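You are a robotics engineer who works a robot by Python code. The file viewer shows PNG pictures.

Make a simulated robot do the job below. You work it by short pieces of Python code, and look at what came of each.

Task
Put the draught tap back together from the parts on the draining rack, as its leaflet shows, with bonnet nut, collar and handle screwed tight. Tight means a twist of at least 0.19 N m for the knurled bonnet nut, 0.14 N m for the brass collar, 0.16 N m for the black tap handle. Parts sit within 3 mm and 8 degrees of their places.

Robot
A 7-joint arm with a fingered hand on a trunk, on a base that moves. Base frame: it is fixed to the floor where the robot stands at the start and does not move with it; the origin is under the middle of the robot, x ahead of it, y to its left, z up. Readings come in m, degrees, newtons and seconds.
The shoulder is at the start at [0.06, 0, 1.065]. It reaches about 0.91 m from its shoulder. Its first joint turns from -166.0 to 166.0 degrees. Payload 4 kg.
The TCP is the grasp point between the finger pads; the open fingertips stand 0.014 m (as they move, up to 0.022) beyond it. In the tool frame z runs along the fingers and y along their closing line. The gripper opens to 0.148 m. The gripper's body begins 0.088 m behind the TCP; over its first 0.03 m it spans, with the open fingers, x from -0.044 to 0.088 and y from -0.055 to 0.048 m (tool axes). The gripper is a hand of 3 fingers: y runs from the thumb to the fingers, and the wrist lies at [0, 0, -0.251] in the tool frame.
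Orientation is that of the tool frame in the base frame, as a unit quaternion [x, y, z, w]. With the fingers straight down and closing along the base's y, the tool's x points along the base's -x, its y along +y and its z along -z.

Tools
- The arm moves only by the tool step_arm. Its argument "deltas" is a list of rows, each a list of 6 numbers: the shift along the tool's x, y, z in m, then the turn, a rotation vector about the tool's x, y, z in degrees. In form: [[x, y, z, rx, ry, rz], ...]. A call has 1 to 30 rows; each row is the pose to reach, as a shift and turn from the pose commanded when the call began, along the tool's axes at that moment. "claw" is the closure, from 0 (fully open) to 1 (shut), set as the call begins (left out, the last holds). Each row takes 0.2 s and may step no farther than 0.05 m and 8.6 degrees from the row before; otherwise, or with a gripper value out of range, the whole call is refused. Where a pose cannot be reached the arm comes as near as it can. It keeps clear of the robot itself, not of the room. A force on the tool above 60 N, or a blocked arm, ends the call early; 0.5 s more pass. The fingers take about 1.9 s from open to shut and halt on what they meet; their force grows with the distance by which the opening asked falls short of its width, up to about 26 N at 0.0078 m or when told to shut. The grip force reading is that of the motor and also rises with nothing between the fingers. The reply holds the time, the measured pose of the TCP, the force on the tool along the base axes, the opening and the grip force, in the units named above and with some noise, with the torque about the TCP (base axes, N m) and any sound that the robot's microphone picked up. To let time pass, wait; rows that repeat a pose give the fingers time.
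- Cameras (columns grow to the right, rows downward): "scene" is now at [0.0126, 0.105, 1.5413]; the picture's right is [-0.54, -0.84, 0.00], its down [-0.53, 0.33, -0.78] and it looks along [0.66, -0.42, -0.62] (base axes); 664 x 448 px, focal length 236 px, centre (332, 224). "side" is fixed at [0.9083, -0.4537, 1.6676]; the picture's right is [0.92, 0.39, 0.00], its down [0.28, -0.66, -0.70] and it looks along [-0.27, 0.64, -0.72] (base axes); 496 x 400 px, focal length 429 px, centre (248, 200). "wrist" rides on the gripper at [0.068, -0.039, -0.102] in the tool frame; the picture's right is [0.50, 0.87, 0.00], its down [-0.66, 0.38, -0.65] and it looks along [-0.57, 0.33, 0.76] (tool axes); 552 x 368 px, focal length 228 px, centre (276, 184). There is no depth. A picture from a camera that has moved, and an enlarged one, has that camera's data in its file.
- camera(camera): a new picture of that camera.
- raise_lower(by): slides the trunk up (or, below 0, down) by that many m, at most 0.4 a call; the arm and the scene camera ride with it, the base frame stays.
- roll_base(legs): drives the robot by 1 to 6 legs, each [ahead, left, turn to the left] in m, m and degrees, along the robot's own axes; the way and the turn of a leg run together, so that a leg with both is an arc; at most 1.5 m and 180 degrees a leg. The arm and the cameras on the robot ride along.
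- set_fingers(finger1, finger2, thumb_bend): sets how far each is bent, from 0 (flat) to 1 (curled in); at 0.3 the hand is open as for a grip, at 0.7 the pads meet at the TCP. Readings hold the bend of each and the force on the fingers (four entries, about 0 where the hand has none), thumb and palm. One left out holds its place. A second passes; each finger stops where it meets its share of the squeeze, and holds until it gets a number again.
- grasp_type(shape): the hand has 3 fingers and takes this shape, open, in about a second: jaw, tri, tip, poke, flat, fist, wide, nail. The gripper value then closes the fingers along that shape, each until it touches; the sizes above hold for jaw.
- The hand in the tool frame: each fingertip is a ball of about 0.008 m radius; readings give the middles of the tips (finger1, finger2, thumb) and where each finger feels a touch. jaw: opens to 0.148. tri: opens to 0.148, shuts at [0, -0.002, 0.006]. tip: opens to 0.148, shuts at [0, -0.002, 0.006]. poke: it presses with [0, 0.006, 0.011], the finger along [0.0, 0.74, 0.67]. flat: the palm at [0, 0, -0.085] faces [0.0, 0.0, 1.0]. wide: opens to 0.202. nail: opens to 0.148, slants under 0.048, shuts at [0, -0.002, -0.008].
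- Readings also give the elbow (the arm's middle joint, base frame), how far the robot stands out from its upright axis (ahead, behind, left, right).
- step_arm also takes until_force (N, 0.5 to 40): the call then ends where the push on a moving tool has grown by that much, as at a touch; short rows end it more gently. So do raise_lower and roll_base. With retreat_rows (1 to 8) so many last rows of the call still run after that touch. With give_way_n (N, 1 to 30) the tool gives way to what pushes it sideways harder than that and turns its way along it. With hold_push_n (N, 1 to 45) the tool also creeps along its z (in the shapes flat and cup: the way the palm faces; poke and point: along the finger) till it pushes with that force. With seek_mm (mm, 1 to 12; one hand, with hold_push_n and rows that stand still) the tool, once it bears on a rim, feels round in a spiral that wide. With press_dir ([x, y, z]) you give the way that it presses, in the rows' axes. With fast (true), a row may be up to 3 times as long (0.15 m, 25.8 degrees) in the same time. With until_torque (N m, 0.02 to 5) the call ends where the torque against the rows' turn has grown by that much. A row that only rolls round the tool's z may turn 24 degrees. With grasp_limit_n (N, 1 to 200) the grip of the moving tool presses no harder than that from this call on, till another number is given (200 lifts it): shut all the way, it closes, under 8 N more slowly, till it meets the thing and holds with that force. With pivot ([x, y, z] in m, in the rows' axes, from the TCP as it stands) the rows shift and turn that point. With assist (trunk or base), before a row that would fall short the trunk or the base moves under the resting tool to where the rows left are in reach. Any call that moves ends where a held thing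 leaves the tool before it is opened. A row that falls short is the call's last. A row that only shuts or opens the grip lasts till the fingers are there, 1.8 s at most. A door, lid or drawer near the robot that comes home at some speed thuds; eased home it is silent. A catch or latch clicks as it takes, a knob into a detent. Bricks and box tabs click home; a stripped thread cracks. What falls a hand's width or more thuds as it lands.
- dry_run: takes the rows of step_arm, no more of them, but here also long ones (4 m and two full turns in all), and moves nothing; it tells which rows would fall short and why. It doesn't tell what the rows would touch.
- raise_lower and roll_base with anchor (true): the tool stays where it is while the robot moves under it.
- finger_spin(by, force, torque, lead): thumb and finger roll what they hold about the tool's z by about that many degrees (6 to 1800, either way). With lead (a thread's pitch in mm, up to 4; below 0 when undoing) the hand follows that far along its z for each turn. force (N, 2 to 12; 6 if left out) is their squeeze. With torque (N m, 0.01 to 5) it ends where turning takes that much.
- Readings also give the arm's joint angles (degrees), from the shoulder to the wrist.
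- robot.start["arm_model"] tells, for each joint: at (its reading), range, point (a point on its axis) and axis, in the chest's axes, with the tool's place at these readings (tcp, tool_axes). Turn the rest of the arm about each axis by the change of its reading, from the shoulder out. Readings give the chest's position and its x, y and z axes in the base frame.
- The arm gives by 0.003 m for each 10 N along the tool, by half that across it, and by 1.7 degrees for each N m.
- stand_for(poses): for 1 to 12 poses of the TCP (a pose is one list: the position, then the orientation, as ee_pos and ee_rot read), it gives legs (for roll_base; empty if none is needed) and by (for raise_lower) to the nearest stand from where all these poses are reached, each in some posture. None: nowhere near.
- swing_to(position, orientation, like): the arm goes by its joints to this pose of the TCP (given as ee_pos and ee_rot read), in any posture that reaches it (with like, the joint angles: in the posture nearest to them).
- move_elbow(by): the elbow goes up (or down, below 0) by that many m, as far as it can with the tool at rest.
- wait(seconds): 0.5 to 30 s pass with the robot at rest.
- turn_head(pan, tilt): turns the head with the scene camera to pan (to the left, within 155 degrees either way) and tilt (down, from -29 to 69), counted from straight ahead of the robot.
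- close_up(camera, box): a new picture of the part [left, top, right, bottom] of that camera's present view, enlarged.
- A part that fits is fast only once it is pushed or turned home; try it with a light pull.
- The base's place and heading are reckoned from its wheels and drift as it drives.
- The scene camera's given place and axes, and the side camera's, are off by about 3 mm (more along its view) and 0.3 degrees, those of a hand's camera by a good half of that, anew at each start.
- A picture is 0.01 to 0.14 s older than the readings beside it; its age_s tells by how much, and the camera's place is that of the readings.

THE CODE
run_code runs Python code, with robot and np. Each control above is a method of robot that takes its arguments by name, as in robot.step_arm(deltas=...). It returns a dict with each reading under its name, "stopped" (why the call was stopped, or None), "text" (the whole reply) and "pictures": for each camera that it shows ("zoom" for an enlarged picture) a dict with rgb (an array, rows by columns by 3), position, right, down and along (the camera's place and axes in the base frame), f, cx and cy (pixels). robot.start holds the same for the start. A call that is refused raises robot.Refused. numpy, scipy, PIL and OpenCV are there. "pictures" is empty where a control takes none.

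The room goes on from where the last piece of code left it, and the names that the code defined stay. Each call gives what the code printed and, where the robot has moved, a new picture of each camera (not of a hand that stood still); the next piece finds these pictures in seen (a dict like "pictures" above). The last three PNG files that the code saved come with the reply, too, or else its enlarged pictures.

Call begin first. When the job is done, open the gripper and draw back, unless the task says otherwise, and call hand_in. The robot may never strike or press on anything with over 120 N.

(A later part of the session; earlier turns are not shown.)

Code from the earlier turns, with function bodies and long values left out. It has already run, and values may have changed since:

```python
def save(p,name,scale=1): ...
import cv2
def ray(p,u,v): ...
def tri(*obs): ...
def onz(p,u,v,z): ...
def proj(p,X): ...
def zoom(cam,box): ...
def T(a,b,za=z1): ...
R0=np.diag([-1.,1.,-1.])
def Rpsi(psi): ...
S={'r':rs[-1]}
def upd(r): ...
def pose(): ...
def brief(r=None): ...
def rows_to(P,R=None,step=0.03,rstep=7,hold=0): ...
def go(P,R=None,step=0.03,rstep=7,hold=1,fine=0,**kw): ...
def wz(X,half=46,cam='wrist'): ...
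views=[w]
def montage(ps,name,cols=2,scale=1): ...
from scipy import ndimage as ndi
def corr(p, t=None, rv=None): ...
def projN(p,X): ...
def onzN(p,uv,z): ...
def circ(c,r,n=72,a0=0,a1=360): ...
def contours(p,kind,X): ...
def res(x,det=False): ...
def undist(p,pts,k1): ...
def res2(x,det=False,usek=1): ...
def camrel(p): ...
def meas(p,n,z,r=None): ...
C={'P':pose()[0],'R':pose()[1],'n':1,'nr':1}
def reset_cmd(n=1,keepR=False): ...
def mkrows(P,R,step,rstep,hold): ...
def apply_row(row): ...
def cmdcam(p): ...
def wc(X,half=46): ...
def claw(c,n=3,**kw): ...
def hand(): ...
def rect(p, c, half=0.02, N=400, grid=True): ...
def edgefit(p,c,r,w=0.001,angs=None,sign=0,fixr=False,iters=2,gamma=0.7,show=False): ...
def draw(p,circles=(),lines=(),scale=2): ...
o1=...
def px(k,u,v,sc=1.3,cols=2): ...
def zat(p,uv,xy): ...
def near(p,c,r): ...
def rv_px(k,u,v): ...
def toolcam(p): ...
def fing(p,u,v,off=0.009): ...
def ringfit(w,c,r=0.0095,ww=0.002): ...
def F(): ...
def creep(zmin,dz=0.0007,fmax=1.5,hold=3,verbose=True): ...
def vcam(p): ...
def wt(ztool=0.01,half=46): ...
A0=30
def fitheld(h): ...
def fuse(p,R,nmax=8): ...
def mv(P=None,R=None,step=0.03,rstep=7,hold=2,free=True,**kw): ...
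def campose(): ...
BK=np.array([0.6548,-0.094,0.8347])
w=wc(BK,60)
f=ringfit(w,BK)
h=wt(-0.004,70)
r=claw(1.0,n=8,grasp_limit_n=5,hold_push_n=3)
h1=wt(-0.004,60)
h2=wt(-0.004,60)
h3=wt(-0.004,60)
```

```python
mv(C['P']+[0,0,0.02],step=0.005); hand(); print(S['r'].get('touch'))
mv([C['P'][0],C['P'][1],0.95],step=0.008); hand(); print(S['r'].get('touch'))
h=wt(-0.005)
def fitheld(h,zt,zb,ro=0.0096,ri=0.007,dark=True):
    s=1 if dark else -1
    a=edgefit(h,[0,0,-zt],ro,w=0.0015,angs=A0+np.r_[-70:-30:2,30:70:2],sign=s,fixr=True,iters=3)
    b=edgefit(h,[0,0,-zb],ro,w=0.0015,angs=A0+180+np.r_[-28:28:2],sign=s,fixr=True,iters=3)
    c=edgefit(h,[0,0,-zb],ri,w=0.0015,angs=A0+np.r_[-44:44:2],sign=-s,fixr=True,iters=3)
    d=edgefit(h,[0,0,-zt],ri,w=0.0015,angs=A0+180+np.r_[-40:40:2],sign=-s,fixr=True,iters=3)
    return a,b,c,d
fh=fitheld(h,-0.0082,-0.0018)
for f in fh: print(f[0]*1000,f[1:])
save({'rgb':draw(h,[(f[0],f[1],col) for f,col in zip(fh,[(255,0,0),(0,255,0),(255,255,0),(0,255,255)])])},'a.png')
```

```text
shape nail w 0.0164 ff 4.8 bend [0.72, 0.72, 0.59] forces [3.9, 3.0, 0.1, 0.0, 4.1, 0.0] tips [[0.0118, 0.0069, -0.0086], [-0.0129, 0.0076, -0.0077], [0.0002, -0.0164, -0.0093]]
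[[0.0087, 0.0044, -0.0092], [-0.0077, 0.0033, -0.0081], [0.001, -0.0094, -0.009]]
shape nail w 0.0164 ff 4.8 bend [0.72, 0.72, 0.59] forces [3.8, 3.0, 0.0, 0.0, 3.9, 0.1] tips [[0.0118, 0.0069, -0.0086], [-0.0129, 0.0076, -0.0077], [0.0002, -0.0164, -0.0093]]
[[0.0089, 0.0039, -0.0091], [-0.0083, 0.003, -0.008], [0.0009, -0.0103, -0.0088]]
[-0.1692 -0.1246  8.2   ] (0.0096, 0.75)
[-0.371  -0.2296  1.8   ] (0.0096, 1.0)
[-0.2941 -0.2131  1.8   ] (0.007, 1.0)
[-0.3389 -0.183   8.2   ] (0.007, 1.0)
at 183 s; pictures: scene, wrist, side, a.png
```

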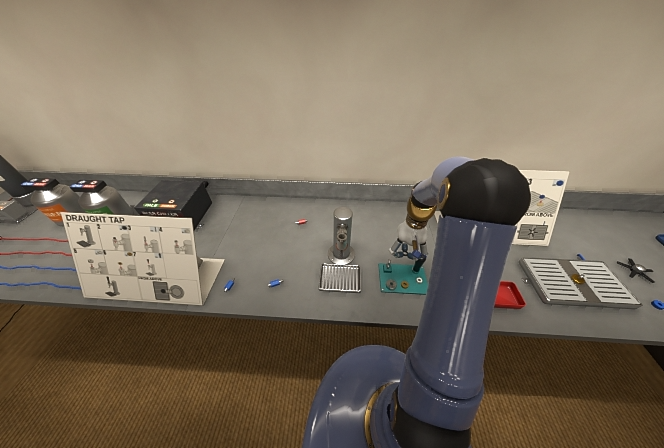

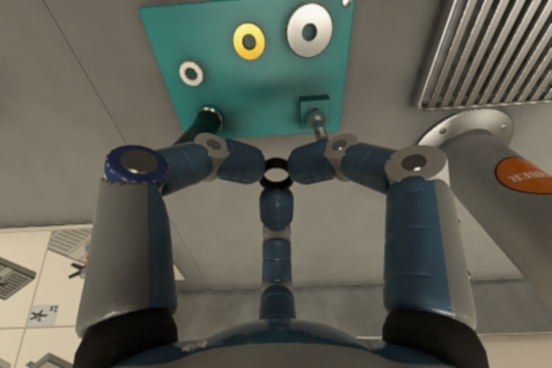

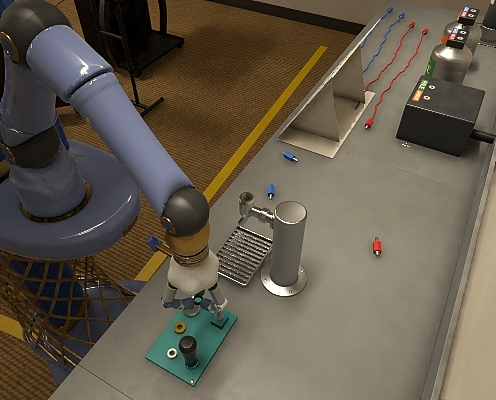

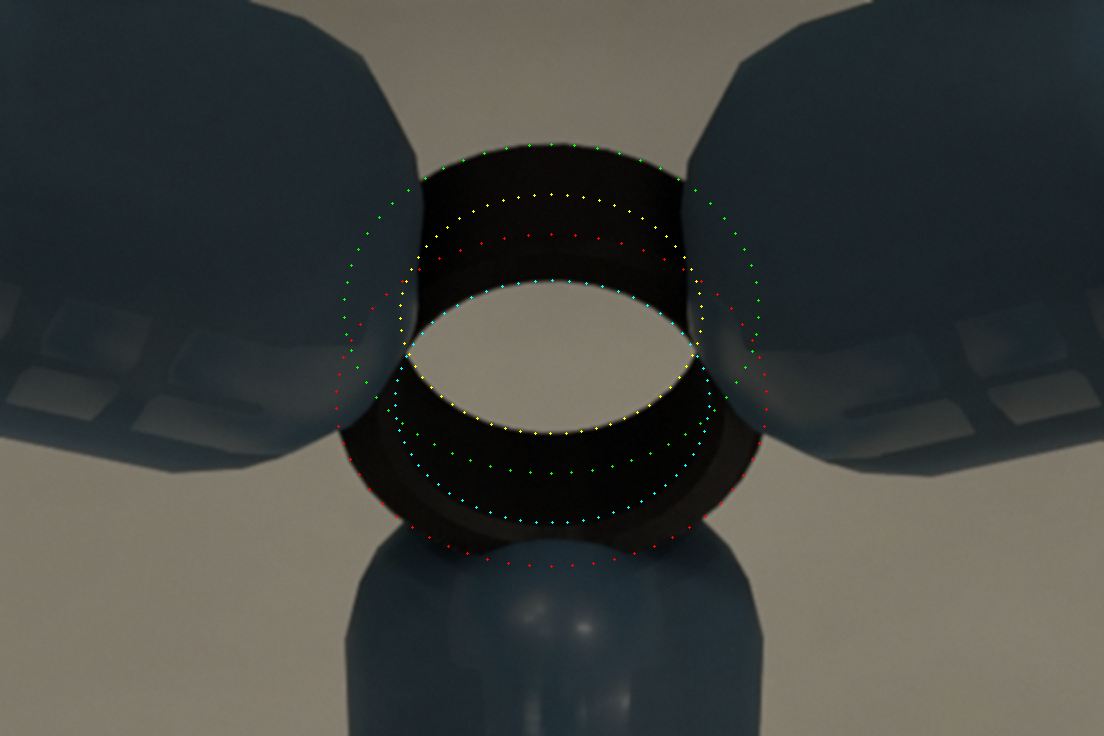

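```python
mv([0.655,-0.094,1.085],Rpsi(-36),step=0.012); hand()
mv([0.662,0.1175,1.085],Rpsi(-36),step=0.012); hand(); brief()
TAP=np.array([0.6622,0.1176,1.039])
w=wc(TAP); tapv=[w]
mv([0.662,0.1175,1.065],Rpsi(-36),step=0.008); w2=wc(TAP); tapv.append(w2)
montage([rect(w,TAP),rect(w2,TAP)],'a.png',2,1.5)
```

```text
shape nail w 0.0164 ff 4.9 bend [0.72, 0.72, 0.59] forces [4.0, 2.9, 0.1, 0.1, 4.0, 0.0] tips [[0.0118, 0.0069, -0.0086], [-0.0129, 0.0076, -0.0077], [0.0002, -0.0164, -0.0093]]
shape nail w 0.0164 ff 5.4 bend [0.72, 0.72, 0.59] forces [3.9, 3.0, 0.1, 0.0, 4.0, 0.1] tips [[0.0118, 0.0069, -0.0086], [-0.0129, 0.0076, -0.0077], [0.0002, -0.0164, -0.0093]]
t 189.7 pos [0.6609, 0.1203, 1.0849] psi -35.9 zax [ 0.004 -0.001 -1.   ] F [-0.3, 0.1, 0.38] T [0.05, 0.0, -0.02] w 0.0164 ff 5.4 stop None
at 191 s; pictures: scene, wrist, side, a.png
```

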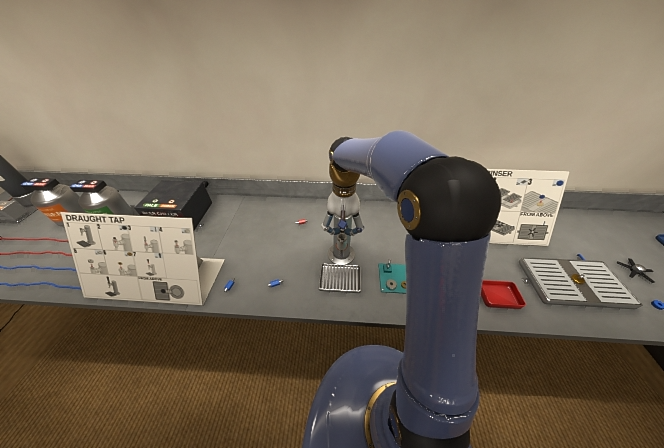

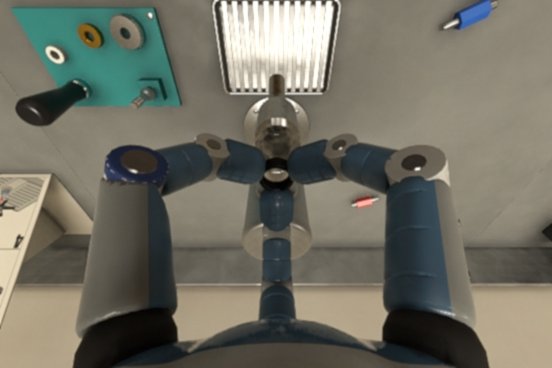

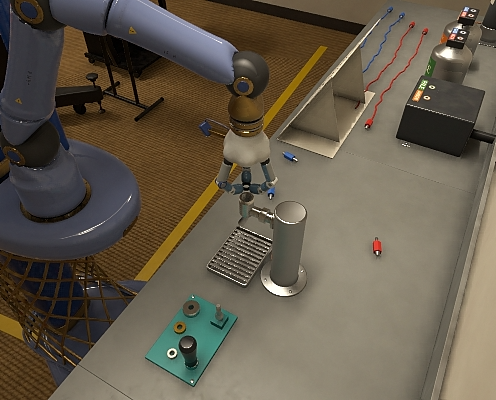

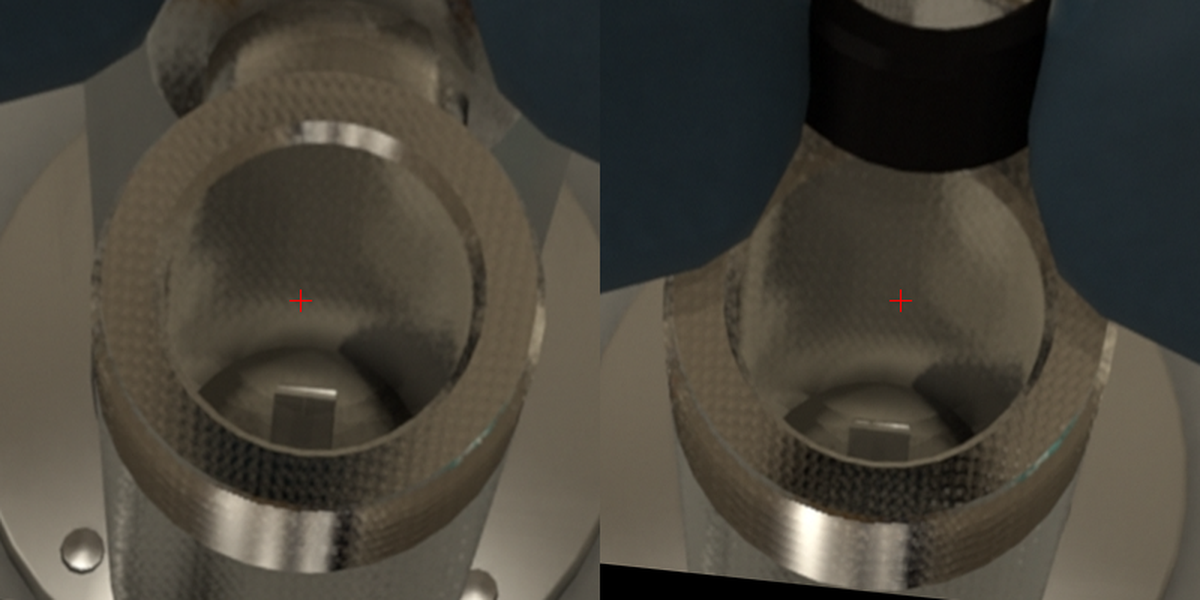

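```python
def gradrect(p,c,half=0.02,N=500):
    im=rect(p,c,half,N,grid=False).astype(np.float32)/255
    im=cv2.GaussianBlur(np.log(im+0.08),(0,0),1.6)
    gx=cv2.Sobel(im,cv2.CV_32F,1,0); gy=cv2.Sobel(im,cv2.CV_32F,0,1)
    return gx,gy
def arcfit(p,c,arcs,rng=0.003,half=0.024,N=600,cap=0.25):
    # arcs: (radius, dz, angles relative to the direction toward the camera)
    c=np.array(c,float); o=p['position']
    gx,gy=gradrect(p,c,half,N); s=2*half/N
    d=o[:2]-c[:2]; a0=np.arctan2(d[1],d[0])
    K=int(rng/s); score=np.zeros((2*K+1,2*K+1))
    for r,dz,angs in arcs:
        a=a0+np.radians(angs); D=np.stack([np.cos(a),np.sin(a)],1)
        X=c[:2]+r*D; k=(o[2]-c[2])/(o[2]-c[2]-dz); X=o[:2]+(X-o[:2])*k
        i=np.round((c[0]-X[:,0]+half)/s-0.5).astype(int); j=np.round((c[1]-X[:,1]+half)/s-0.5).astype(int)
        for ii,jj,dd in zip(i,j,D):
            g=gy[ii-K:ii+K+1,jj-K:jj+K+1]*dd[0]+gx[ii-K:ii+K+1,jj-K:jj+K+1]*dd[1]
            if g.shape[:2]==score.shape: score+=np.tanh(np.linalg.norm(g,axis=2)/cap)
    score=ndi.gaussian_filter(score,0.8)
    ii,jj=np.unravel_index(score.argmax(),score.shape)
    return np.array([c[0]-(ii-K)*s,c[1]-(jj-K)*s,c[2]]),score.max()/sum(len(a[2]) for a in arcs)
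for p in views+[tapv[0]]:
    c,sc=arcfit(p,TAP,[(0.0145,0,np.arange(0,360,4)),(0.011,0,np.arange(0,360,4))])
    print(c,sc,edgefit(p,c,0.0145,w=0.0005)[1:],edgefit(p,c,0.011,w=0.0005)[1:])
```

```text
[0.6615 0.1182 1.039 ] 0.8275838992911291 (np.float64(0.014522062957429426), 0.6111111111111112) (np.float64(0.01112809748822949), 0.6888888888888889)
[0.6618 0.1173 1.039 ] 0.8915497115641727 (np.float64(0.014474736981400118), 0.9) (np.float64(0.011067661755215053), 0.8)
[0.6624 0.1186 1.039 ] 0.6946869531125367 (np.float64(0.014628763846533612), 0.5555555555555556) (np.float64(0.010918324677010297), 0.5555555555555556)
[0.6628 0.1176 1.039 ] 0.8926647149743666 (np.float64(0.014665962268301927), 0.8666666666666667) (np.float64(0.01118751340147022), 0.8333333333333334)
[0.6627 0.117  1.039 ] 0.9018411175024525 (np.float64(0.01449065450714986), 0.7) (np.float64(0.011105281203895813), 0.8111111111111111)
[0.6631 0.1163 1.039 ] 0.7256629182632615 (np.float64(0.014696645735910537), 0.5333333333333333) (np.float64(0.011165826923060299), 0.7555555555555555)
at 191 s; pictures: none, as the robot has not moved
```

```python
RO,RI=0.01455,0.0111
def settle(s=0.5): upd(robot.wait(seconds=s))
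def rim(z=1.039,span=60,c0=None):
    w=wc(np.r_[TAP[:2],z]); c0=TAP if c0 is None else c0
    an=np.arange(-span,span+1,2)
    c,sc=arcfit(w,np.r_[c0[:2],z],[(RO,0,an),(RI,0,an)])
    return w,c,sc
settle(); w,c,sc=rim(span=80); print(c,sc,C['P'],pose()[0])
mv([c[0],c[1],1.052],step=0.004); settle(); w2,c2,sc=rim(span=45); print(c2,sc,C['P'],pose()[0])
mv([c2[0],c2[1],1.044],step=0.004); settle(); w3,c3,sc=rim(span=30); print(c3,sc,C['P'],pose()[0])
montage([draw(a,[(b,RO,(255,0,0)),(b,RI,(0,255,0))],scale=1) for a,b in [(w,c),(w2,c2),(w3,c3)]],'a.png',2,1.3)
```

```text
[0.6621 0.1182 1.039 ] 0.8099823667026891 [0.662  0.1176 1.0649] [0.6623 0.1183 1.0641]
[0.6617 0.1182 1.039 ] 0.9475365438908727 [0.6623 0.1183 1.0521] [0.6632 0.119  1.0525]
[0.6633 0.1179 1.039 ] 0.9715026950580924 [0.6616 0.1183 1.044 ] [0.6608 0.1187 1.0438]
at 195 s; pictures: scene, wrist, side, a.png
```

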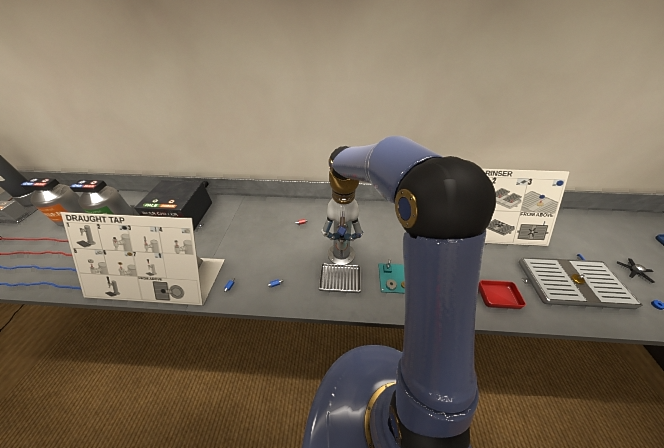

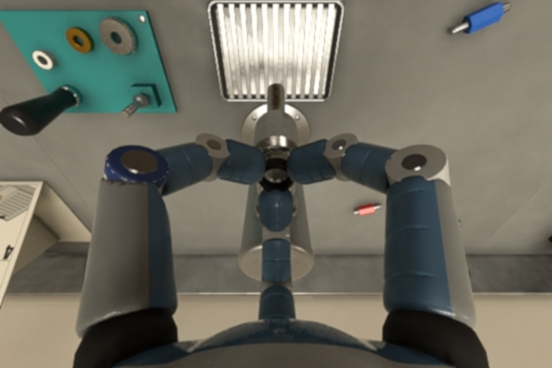

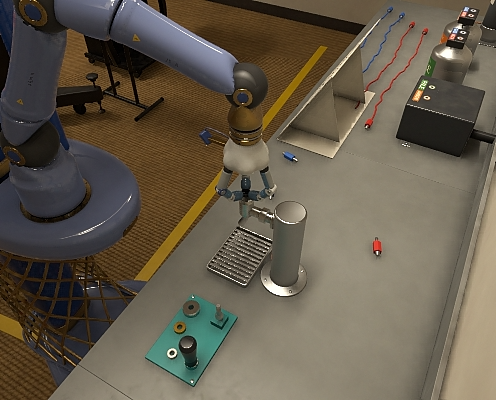

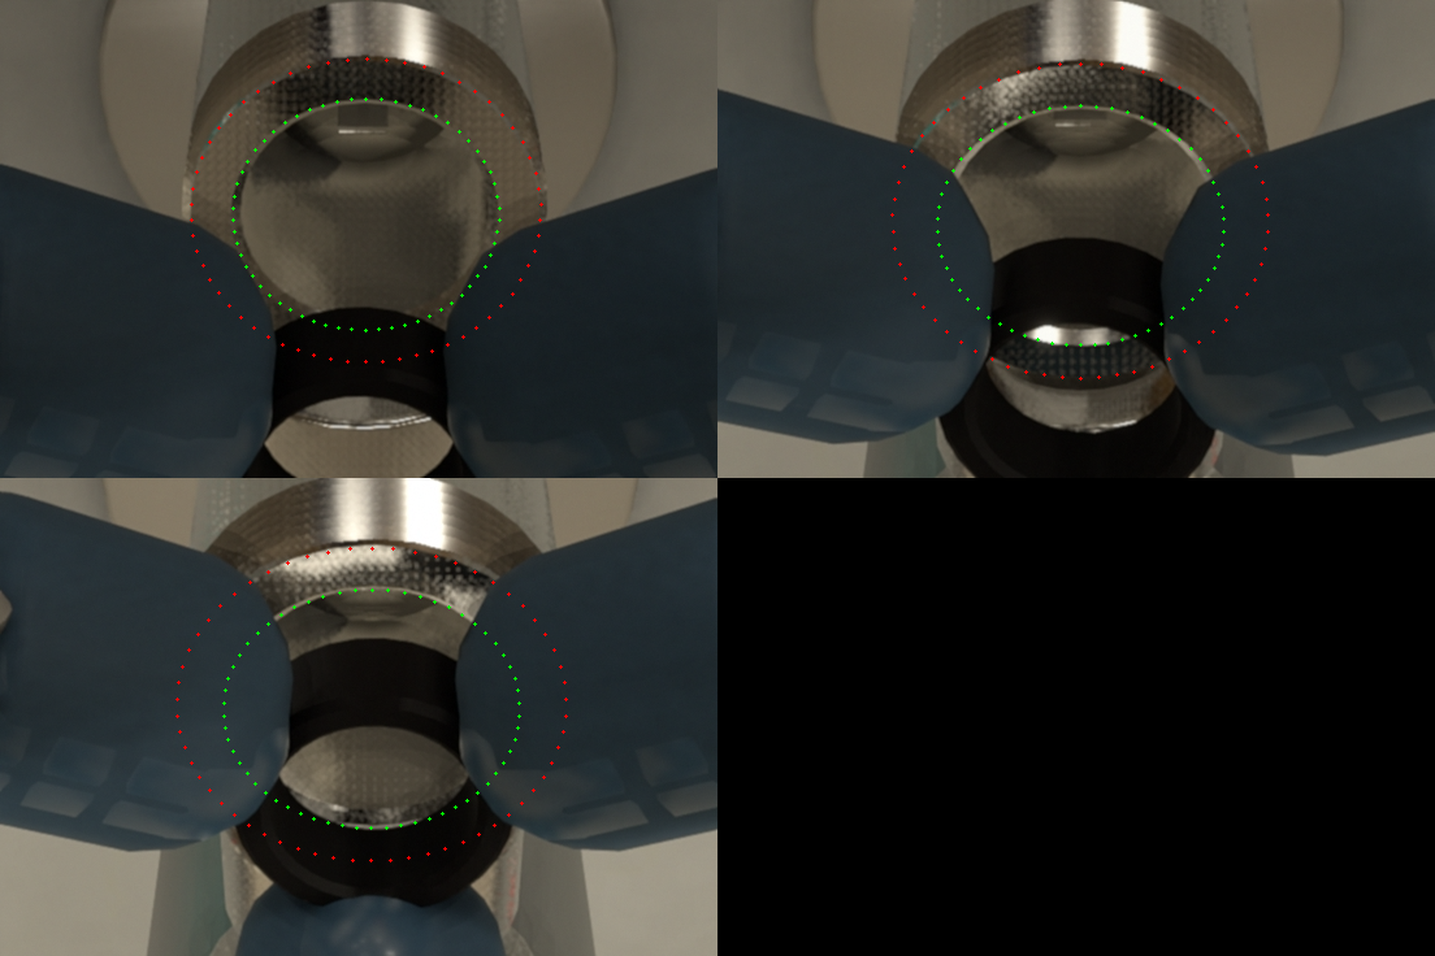

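```python
mv([0.6627,0.118,1.042],step=0.002,free=False)
creep(1.034,dz=0.0007,fmax=1.0)
print(S['r'].get('touch'))
h=wt(-0.002); sz=wz(TAP,41,'side')
save(h,'a.png',2); save(sz,'b.png',2)
```

```text
z 1.0413 [0.6641, 0.1183, 1.0413] [ 0.17  0.1  -0.21] [4.0, 2.7, 0.0, 0.0, 4.4, 0.0] 0.0166
z 1.0406 [0.6632, 0.1183, 1.0386] [-0.15 -0.04 -0.4 ] [4.2, 2.6, 0.1, 0.0, 4.3, 0.0] 0.0166
z 1.0399 [0.6632, 0.1183, 1.0387] [-0.12  0.2  -0.13] [4.1, 2.7, 0.0, 0.0, 4.4, 0.0] 0.0166
z 1.0392 [0.6633, 0.1185, 1.0381] [-0.19 -0.13  0.04] [4.1, 2.7, 0.1, 0.0, 4.4, 0.1] 0.0166
z 1.0385 [0.6642, 0.1184, 1.038] [-0.08  0.11 -0.2 ] [3.8, 3.2, 0.0, 0.0, 3.6, 0.0] 0.0166
z 1.0378 [0.6644, 0.1186, 1.0375] [ 0.06 -0.11 -0.1 ] [4.0, 2.9, 0.0, 0.0, 4.1, 0.0] 0.0164
z 1.0371 [0.6633, 0.1188, 1.0367] [ 0.02 -0.41  2.27] [4.6, 2.8, 0.1, 0.0, 6.5, 0.1] 0.0169
[[0.0084, 0.0035, -0.0079], [-0.0071, 0.0035, -0.0088], [0.0007, -0.0114, -0.0059]]
at 202 s; pictures: scene, wrist, side, a.png, b.png
```

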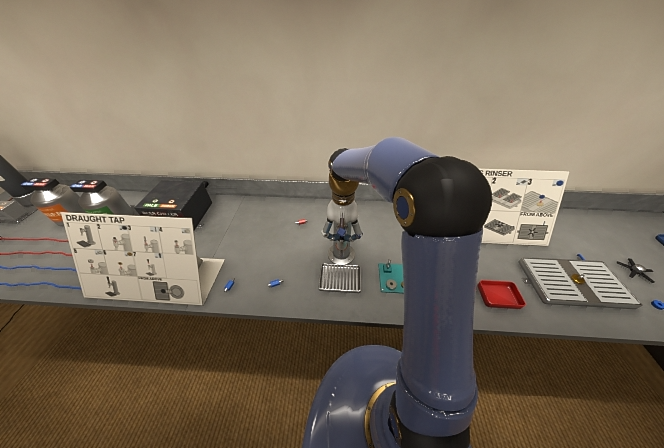

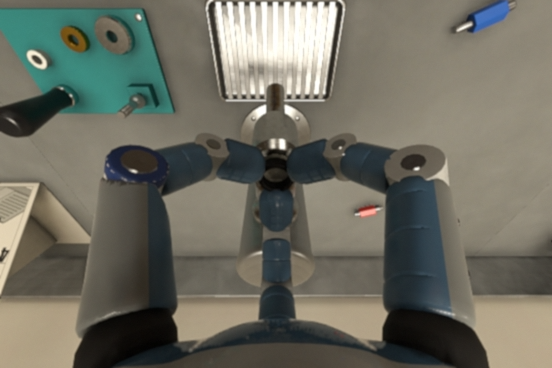

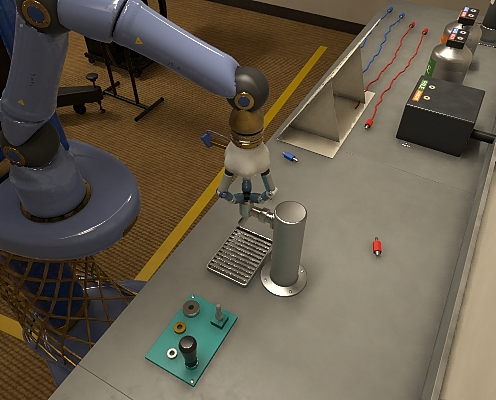

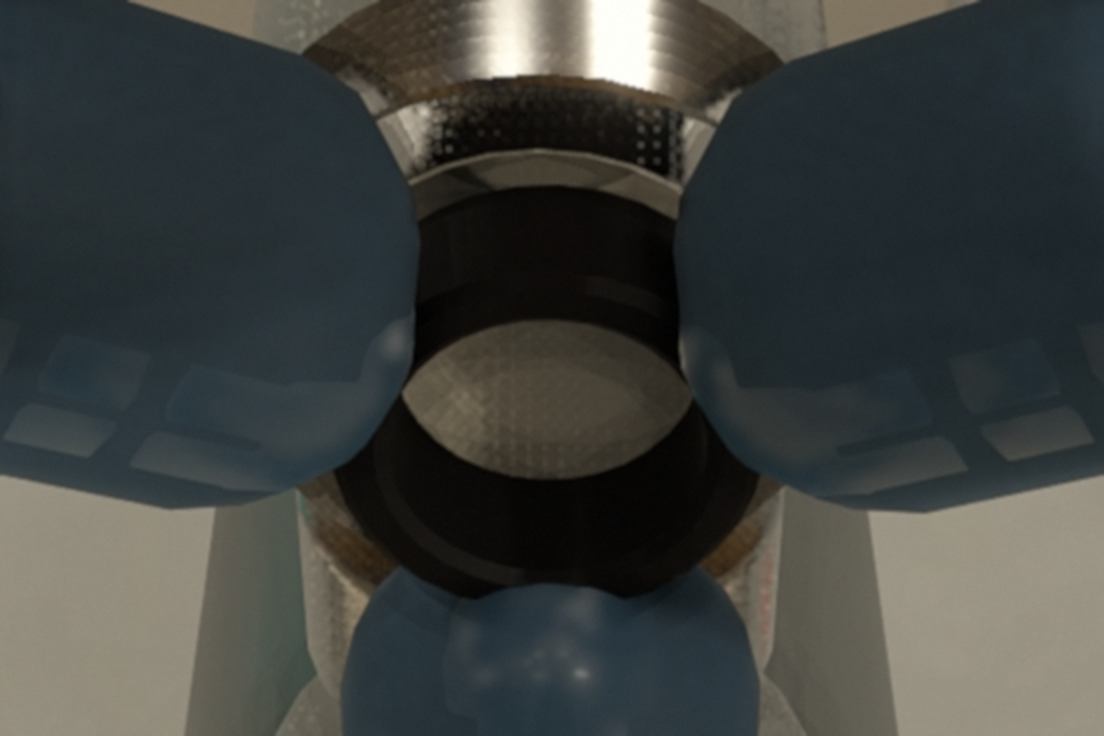

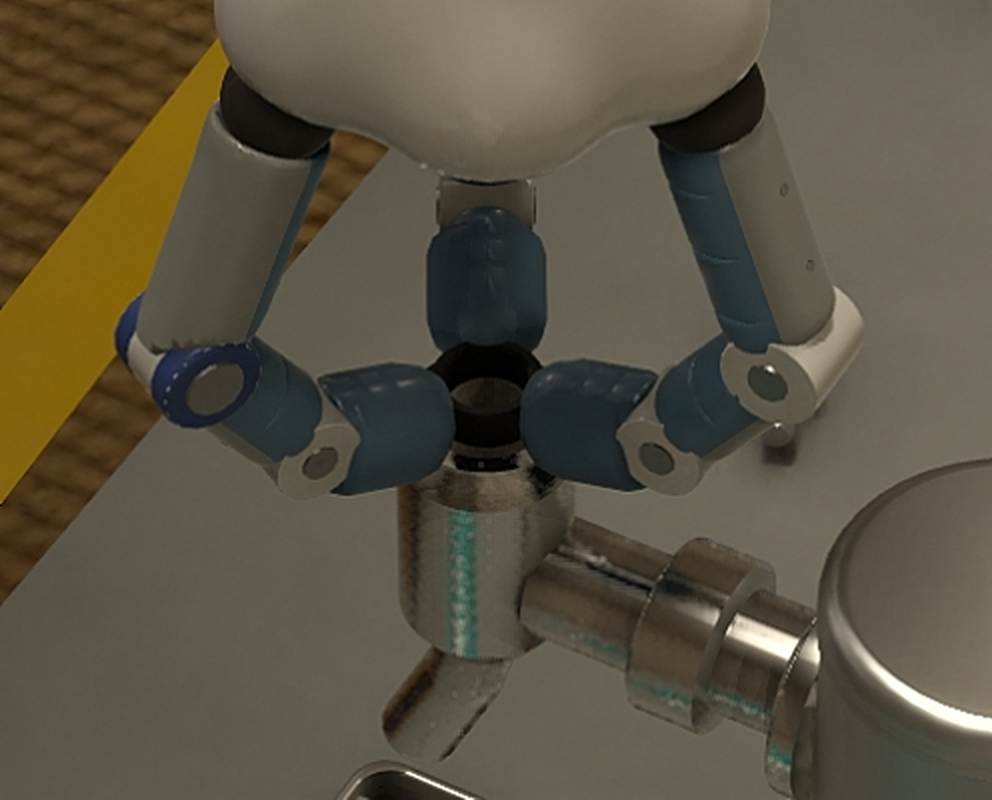

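```python
claw(0.82,n=5); hand(); brief()
mv(C['P']+[0,0,0.01],step=0.004,free=False)
claw(0.4)
mv([0.6625,0.118,1.11],step=0.02); settle()
w=wc(TAP); save(w,'a.png',2)
```

```text
shape nail w 0.0262 ff 0.1 bend [0.68, 0.68, 0.56] forces [0.0, 0.1, 0.0, 0.0, 0.1, 0.1] tips [[0.0189, 0.0107, -0.008], [-0.0192, 0.0103, -0.0081], [0.0003, -0.0222, -0.0089]]
t 204.1 pos [0.663, 0.1197, 1.0371] psi -36.1 zax [ 0.004 -0.001 -1.   ] F [0.0, -0.14, 1.09] T [0.01, -0.03, -0.01] w 0.0262 ff 0.1 stop None
at 209 s; pictures: scene, wrist, side, a.png
```

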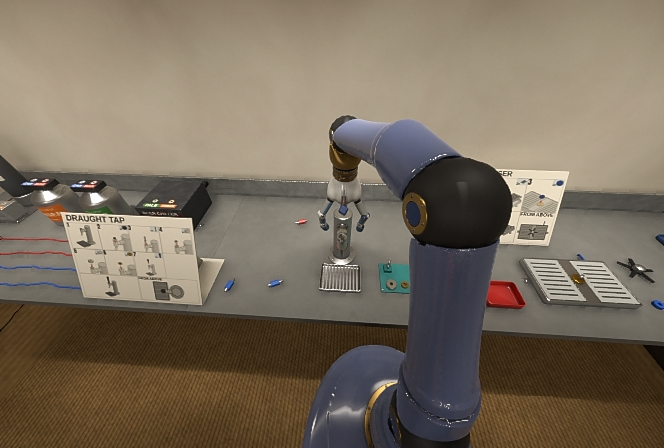

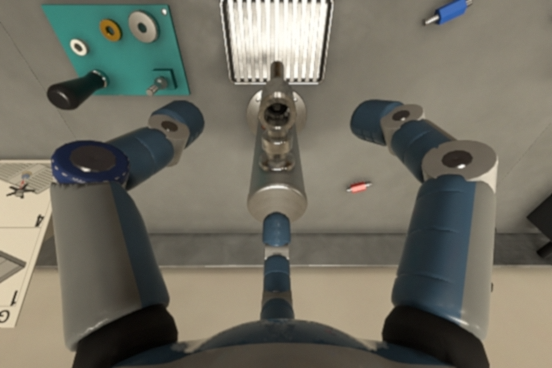

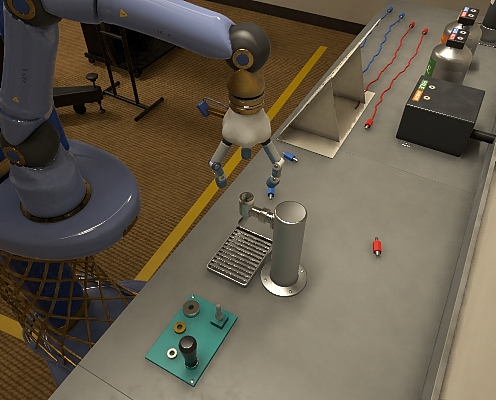

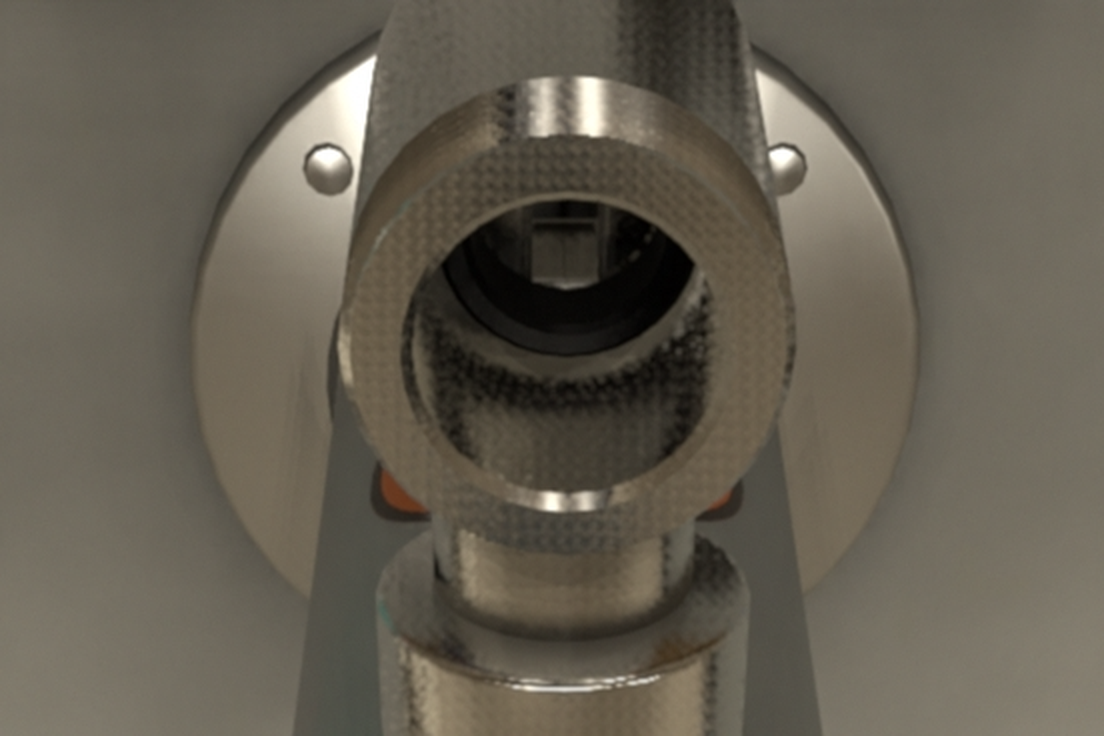

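```python
c,sc=arcfit(w,TAP,[(RO,0,np.arange(0,360,3)),(RI,0,np.arange(0,360,3))]); print(c)
far=2*c[:2]-near(w,c,0.0096); print('ring top z',zat(w,(568/2,354/2),far))
mv([0.722,0.111,1.12],Rpsi(-36)); settle()
w=wc(TAP); c,sc=arcfit(w,TAP,[(RO,0,np.arange(0,360,3)),(RI,0,np.arange(0,360,3))]); print(c)
wtop=w; ctop=c
im=rect(w,[c[0],c[1],1.011],0.012,N=800); im=(255*(im/255.)**0.6).astype(np.uint8)
save({'rgb':im},'a.png')
```

```text
[0.6624 0.1189 1.039 ]
ring top z (np.float64(1.017075178405804), np.float64(1.3029401824143903e-05))
[0.6644 0.1168 1.039 ]
at 211 s; pictures: scene, wrist, side, a.png
```

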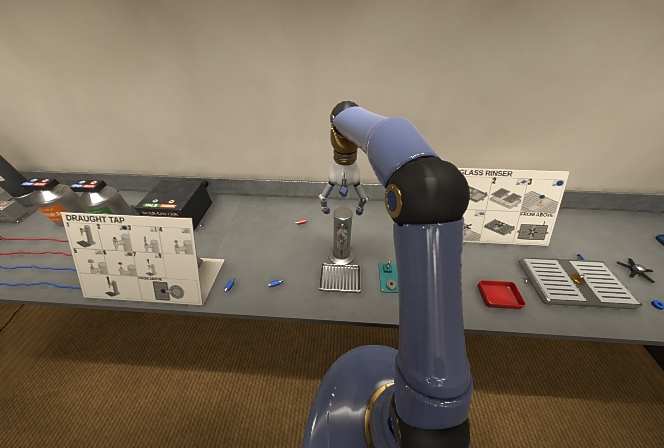

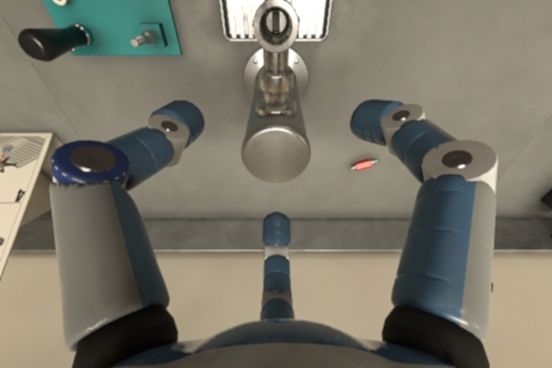

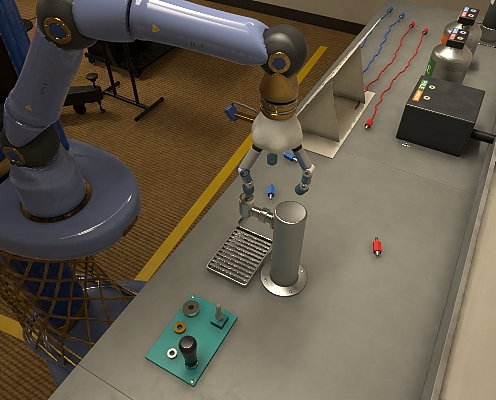

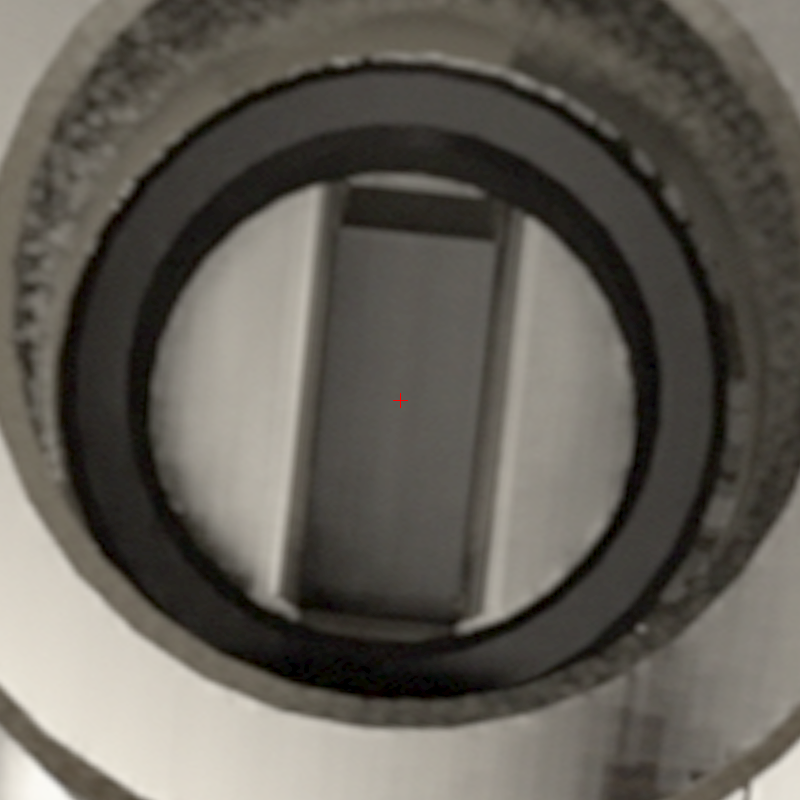

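```python
mv([0.68,0.11,1.11],Rpsi(-36)); claw(0.8)
mv([0.6757,-0.0604,1.11],Rpsi(-36))
mv([0.6757,-0.0604,0.93],Rpsi(-36),step=0.025); settle(); brief()
LT=np.array([0.6757,-0.0604,0.8938])
w=wc(LT-[0,0,0.02],60); print(edgefit(w,LT,0.0038,w=0.0015)); wl1=w
save(w,'a.png',2)
```

```text
t 217.7 pos [0.6753, -0.0606, 0.9293] psi -36.0 zax [-0.003 -0.003 -1.   ] F [-0.06, 0.33, 0.06] T [-0.02, -0.01, 0.02] w 0.0295 ff 0.1 stop None
(array([ 0.6754, -0.0591,  0.8938]), np.float64(0.004470196141957698), 0.4222222222222222)
at 218 s; pictures: scene, wrist, side, a.png
```

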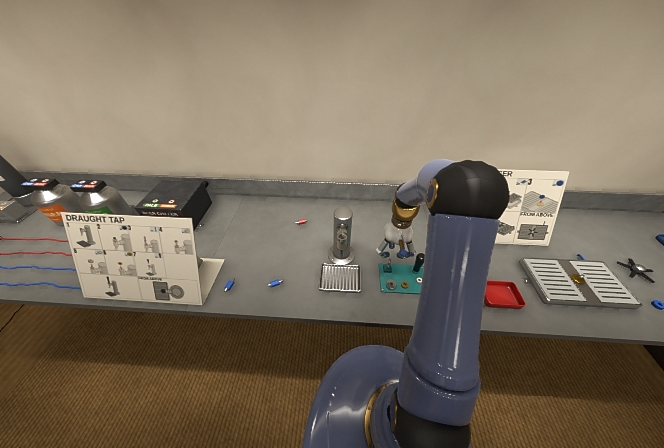

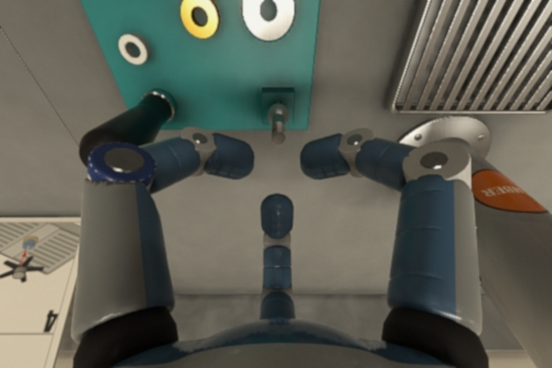

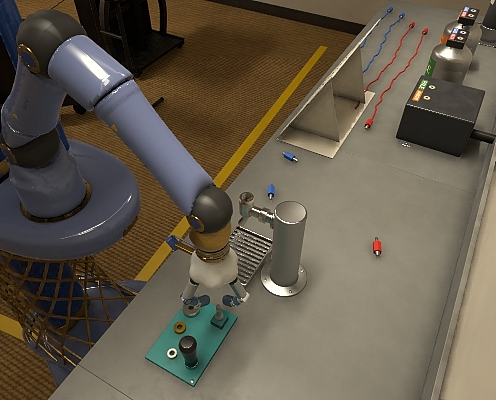

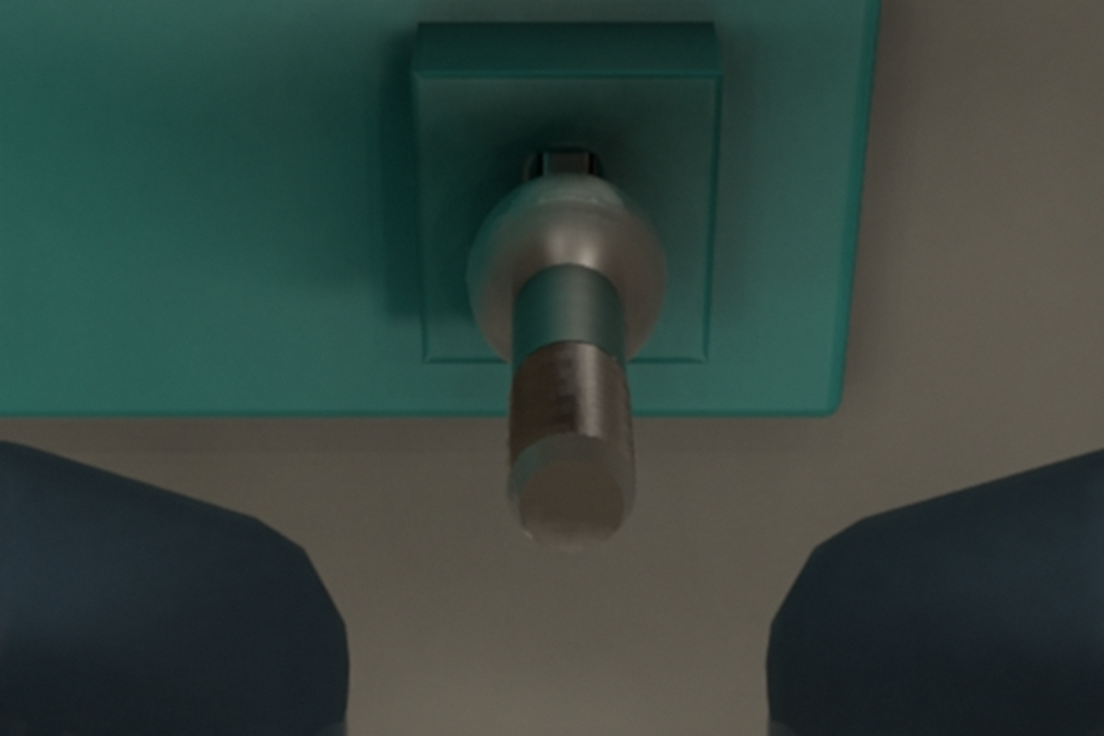

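```python
a=onz(w,571/2,499/2,0.8938); print('top',a, 'stem d',np.linalg.norm(onz(w,507/2,478/2,0.891)-onz(w,636/2,478/2,0.891)))
print('ball z',zat(w,(567/2,272/2),a), 'ball d',np.linalg.norm(onz(w,467/2,272/2,0.855)-onz(w,667/2,272/2,0.855)))
print('block top',onz(w,568/2,76/2,0.8403),onz(w,566/2,360/2,0.8403),zat(w,(567/2,76/2),onz(w,567/2,22/2,0.8283)))
print('tail w',np.linalg.norm(onz(w,544/2,160/2,0.841)-onz(w,589/2,160/2,0.841)))
print('tri',tri((wl1,571/2,499/2),(o1['lv'],)+px(1,1106,379),rv_px(1,1276,78),rv_px(2,611,828)))
mv([a[0],a[1],0.90],step=0.01); settle()
mv([a[0],a[1],0.8775],step=0.006,until_force=2); settle(); brief()
h=wt(0.0,70); save(h,'a.png',2); sz=wz(LT,41,'side'); save(sz,'b.png',1.5)
```

```text
top [ 0.6764 -0.059   0.8938] stem d 0.009734453228066134
ball z (np.float64(0.8537402062708908), np.float64(3.9723868294960427e-05)) ball d 0.017671236863467842
block top [ 0.664  -0.0576  0.8403] [ 0.6914 -0.0605  0.8403] (np.float64(0.8427399112996599), np.float64(9.312861423854714e-05))
tail w 0.0041392008624839115
tri (array([ 0.6757, -0.0601,  0.894 ]), [0.0012783443080572607, 0.0013005733173719895, 0.0012633681154773247, 0.0015470775556892143])
t 221.4 pos [0.6773, -0.0576, 0.8779] psi -36.0 zax [-0.003 -0.003 -1.   ] F [0.21, 0.07, 0.13] T [-0.01, 0.03, 0.02] w 0.0295 ff 0.1 stop None
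at 221 s; pictures: scene, wrist, side, a.png, b.png
```

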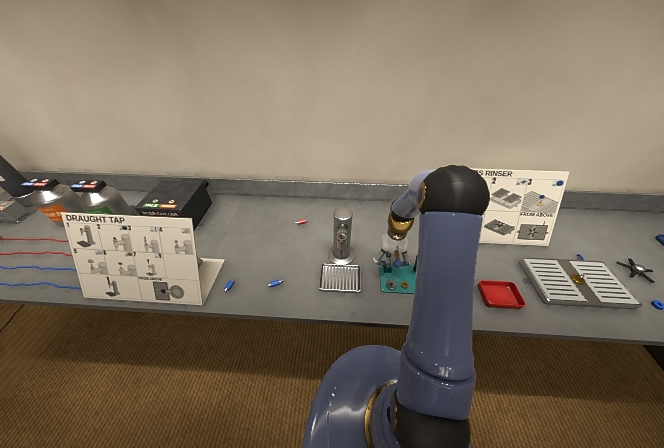

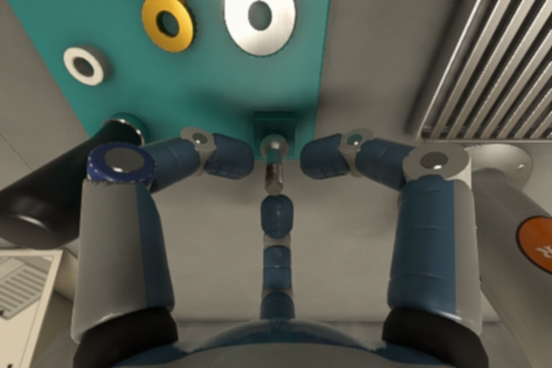

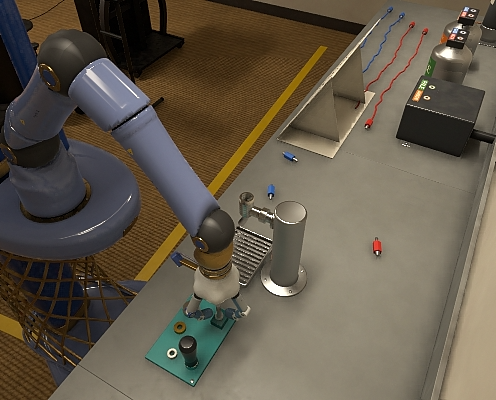

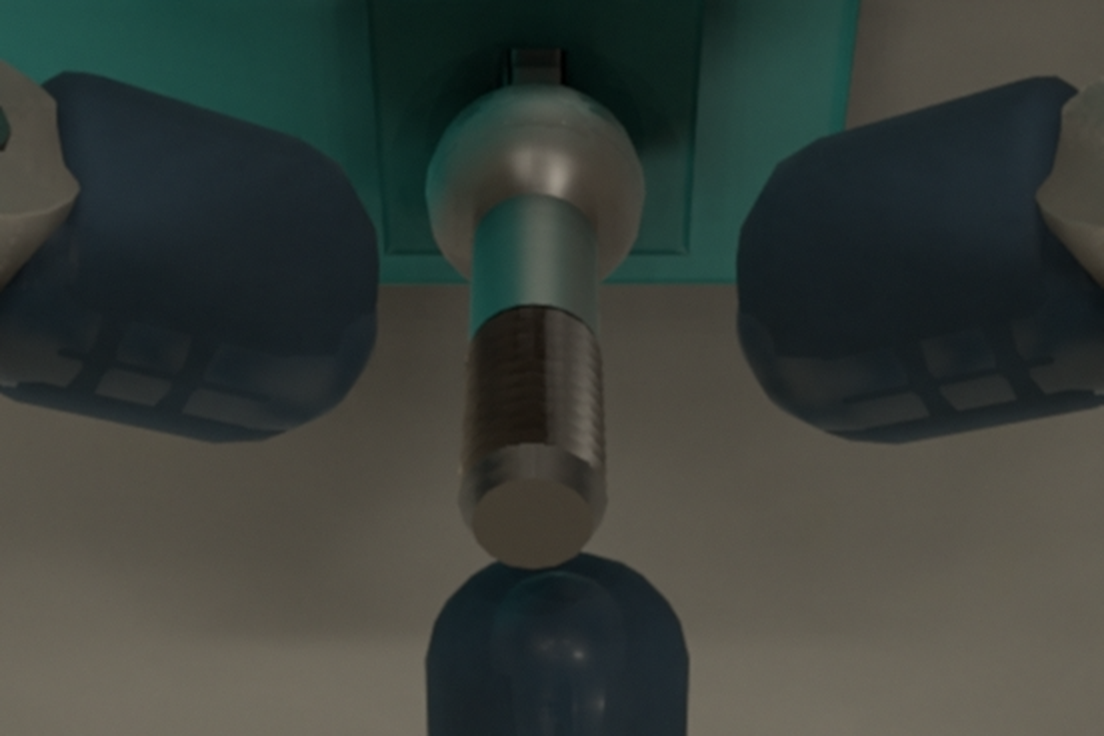

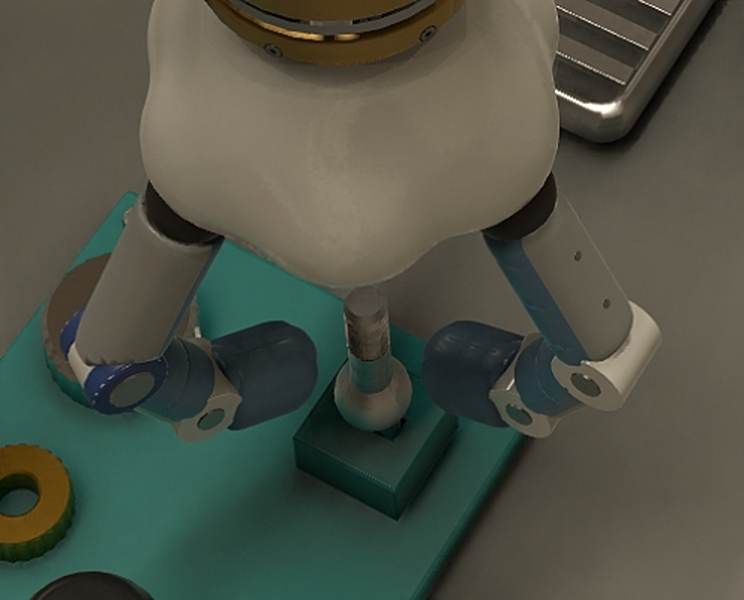

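```python
def v2b(v): # virtual-frame vector -> base
    return C['R']@R0@np.array(v)
e=onz(h,533/2,522/2,0.894-0.8777); print(e, onz(h,536/2,188/2,0.8539-0.8777))
d=v2b([e[0]+0.0003,e[1]+0.0002,0]); print(d)
mv(C['P']+[d[0],d[1],0],free=False); settle()
h=wt(0.0,70)
claw(1.0,n=8,grasp_limit_n=7); hand(); brief(); print(S['r'].get('touch'))
h1=wt(0.0,70)
mv(C['P']+[0,0,0.008],step=0.002,until_force=4); hand(); brief()
h2=wt(0.0,70)
montage([h,h1,h2],'a.png',2,1.3)
```

```text
[ 0.0006 -0.0011  0.0163] [ 0.0004 -0.0012 -0.0238]
[ 0.0003 -0.0012  0.    ]
shape nail w 0.0062 ff 5.0 bend [0.74, 0.74, 0.61] forces [4.5, 3.8, 0.0, 0.0, 4.7, 0.0] tips [[0.0095, 0.0051, -0.0086], [-0.0084, 0.005, -0.0079], [-0.0005, -0.0118, -0.0075]]
t 225.4 pos [0.6788, -0.0594, 0.8762] psi -36.0 zax [-0.003 -0.003 -1.   ] F [0.09, 0.07, 0.13] T [-0.02, -0.01, 0.01] w 0.0062 ff 5.0 stop None
[[0.0034, 0.0013, -0.008], [-0.0044, 0.0016, -0.008], [0.0007, -0.0069, -0.0073]]
shape nail w 0.0062 ff 6.1 bend [0.73, 0.74, 0.61] forces [5.2, 4.0, 0.0, 0.0, 5.5, 0.0] tips [[0.0095, 0.0051, -0.0086], [-0.0083, 0.005, -0.009], [-0.0005, -0.0118, -0.0075]]
t 227.1 pos [0.6771, -0.061, 0.8868] psi -36.0 zax [-0.003 -0.003 -1.   ] F [0.14, 0.11, -0.32] T [0.01, 0.02, 0.02] w 0.0062 ff 6.1 stop None
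at 227 s; pictures: scene, wrist, side, a.png
```

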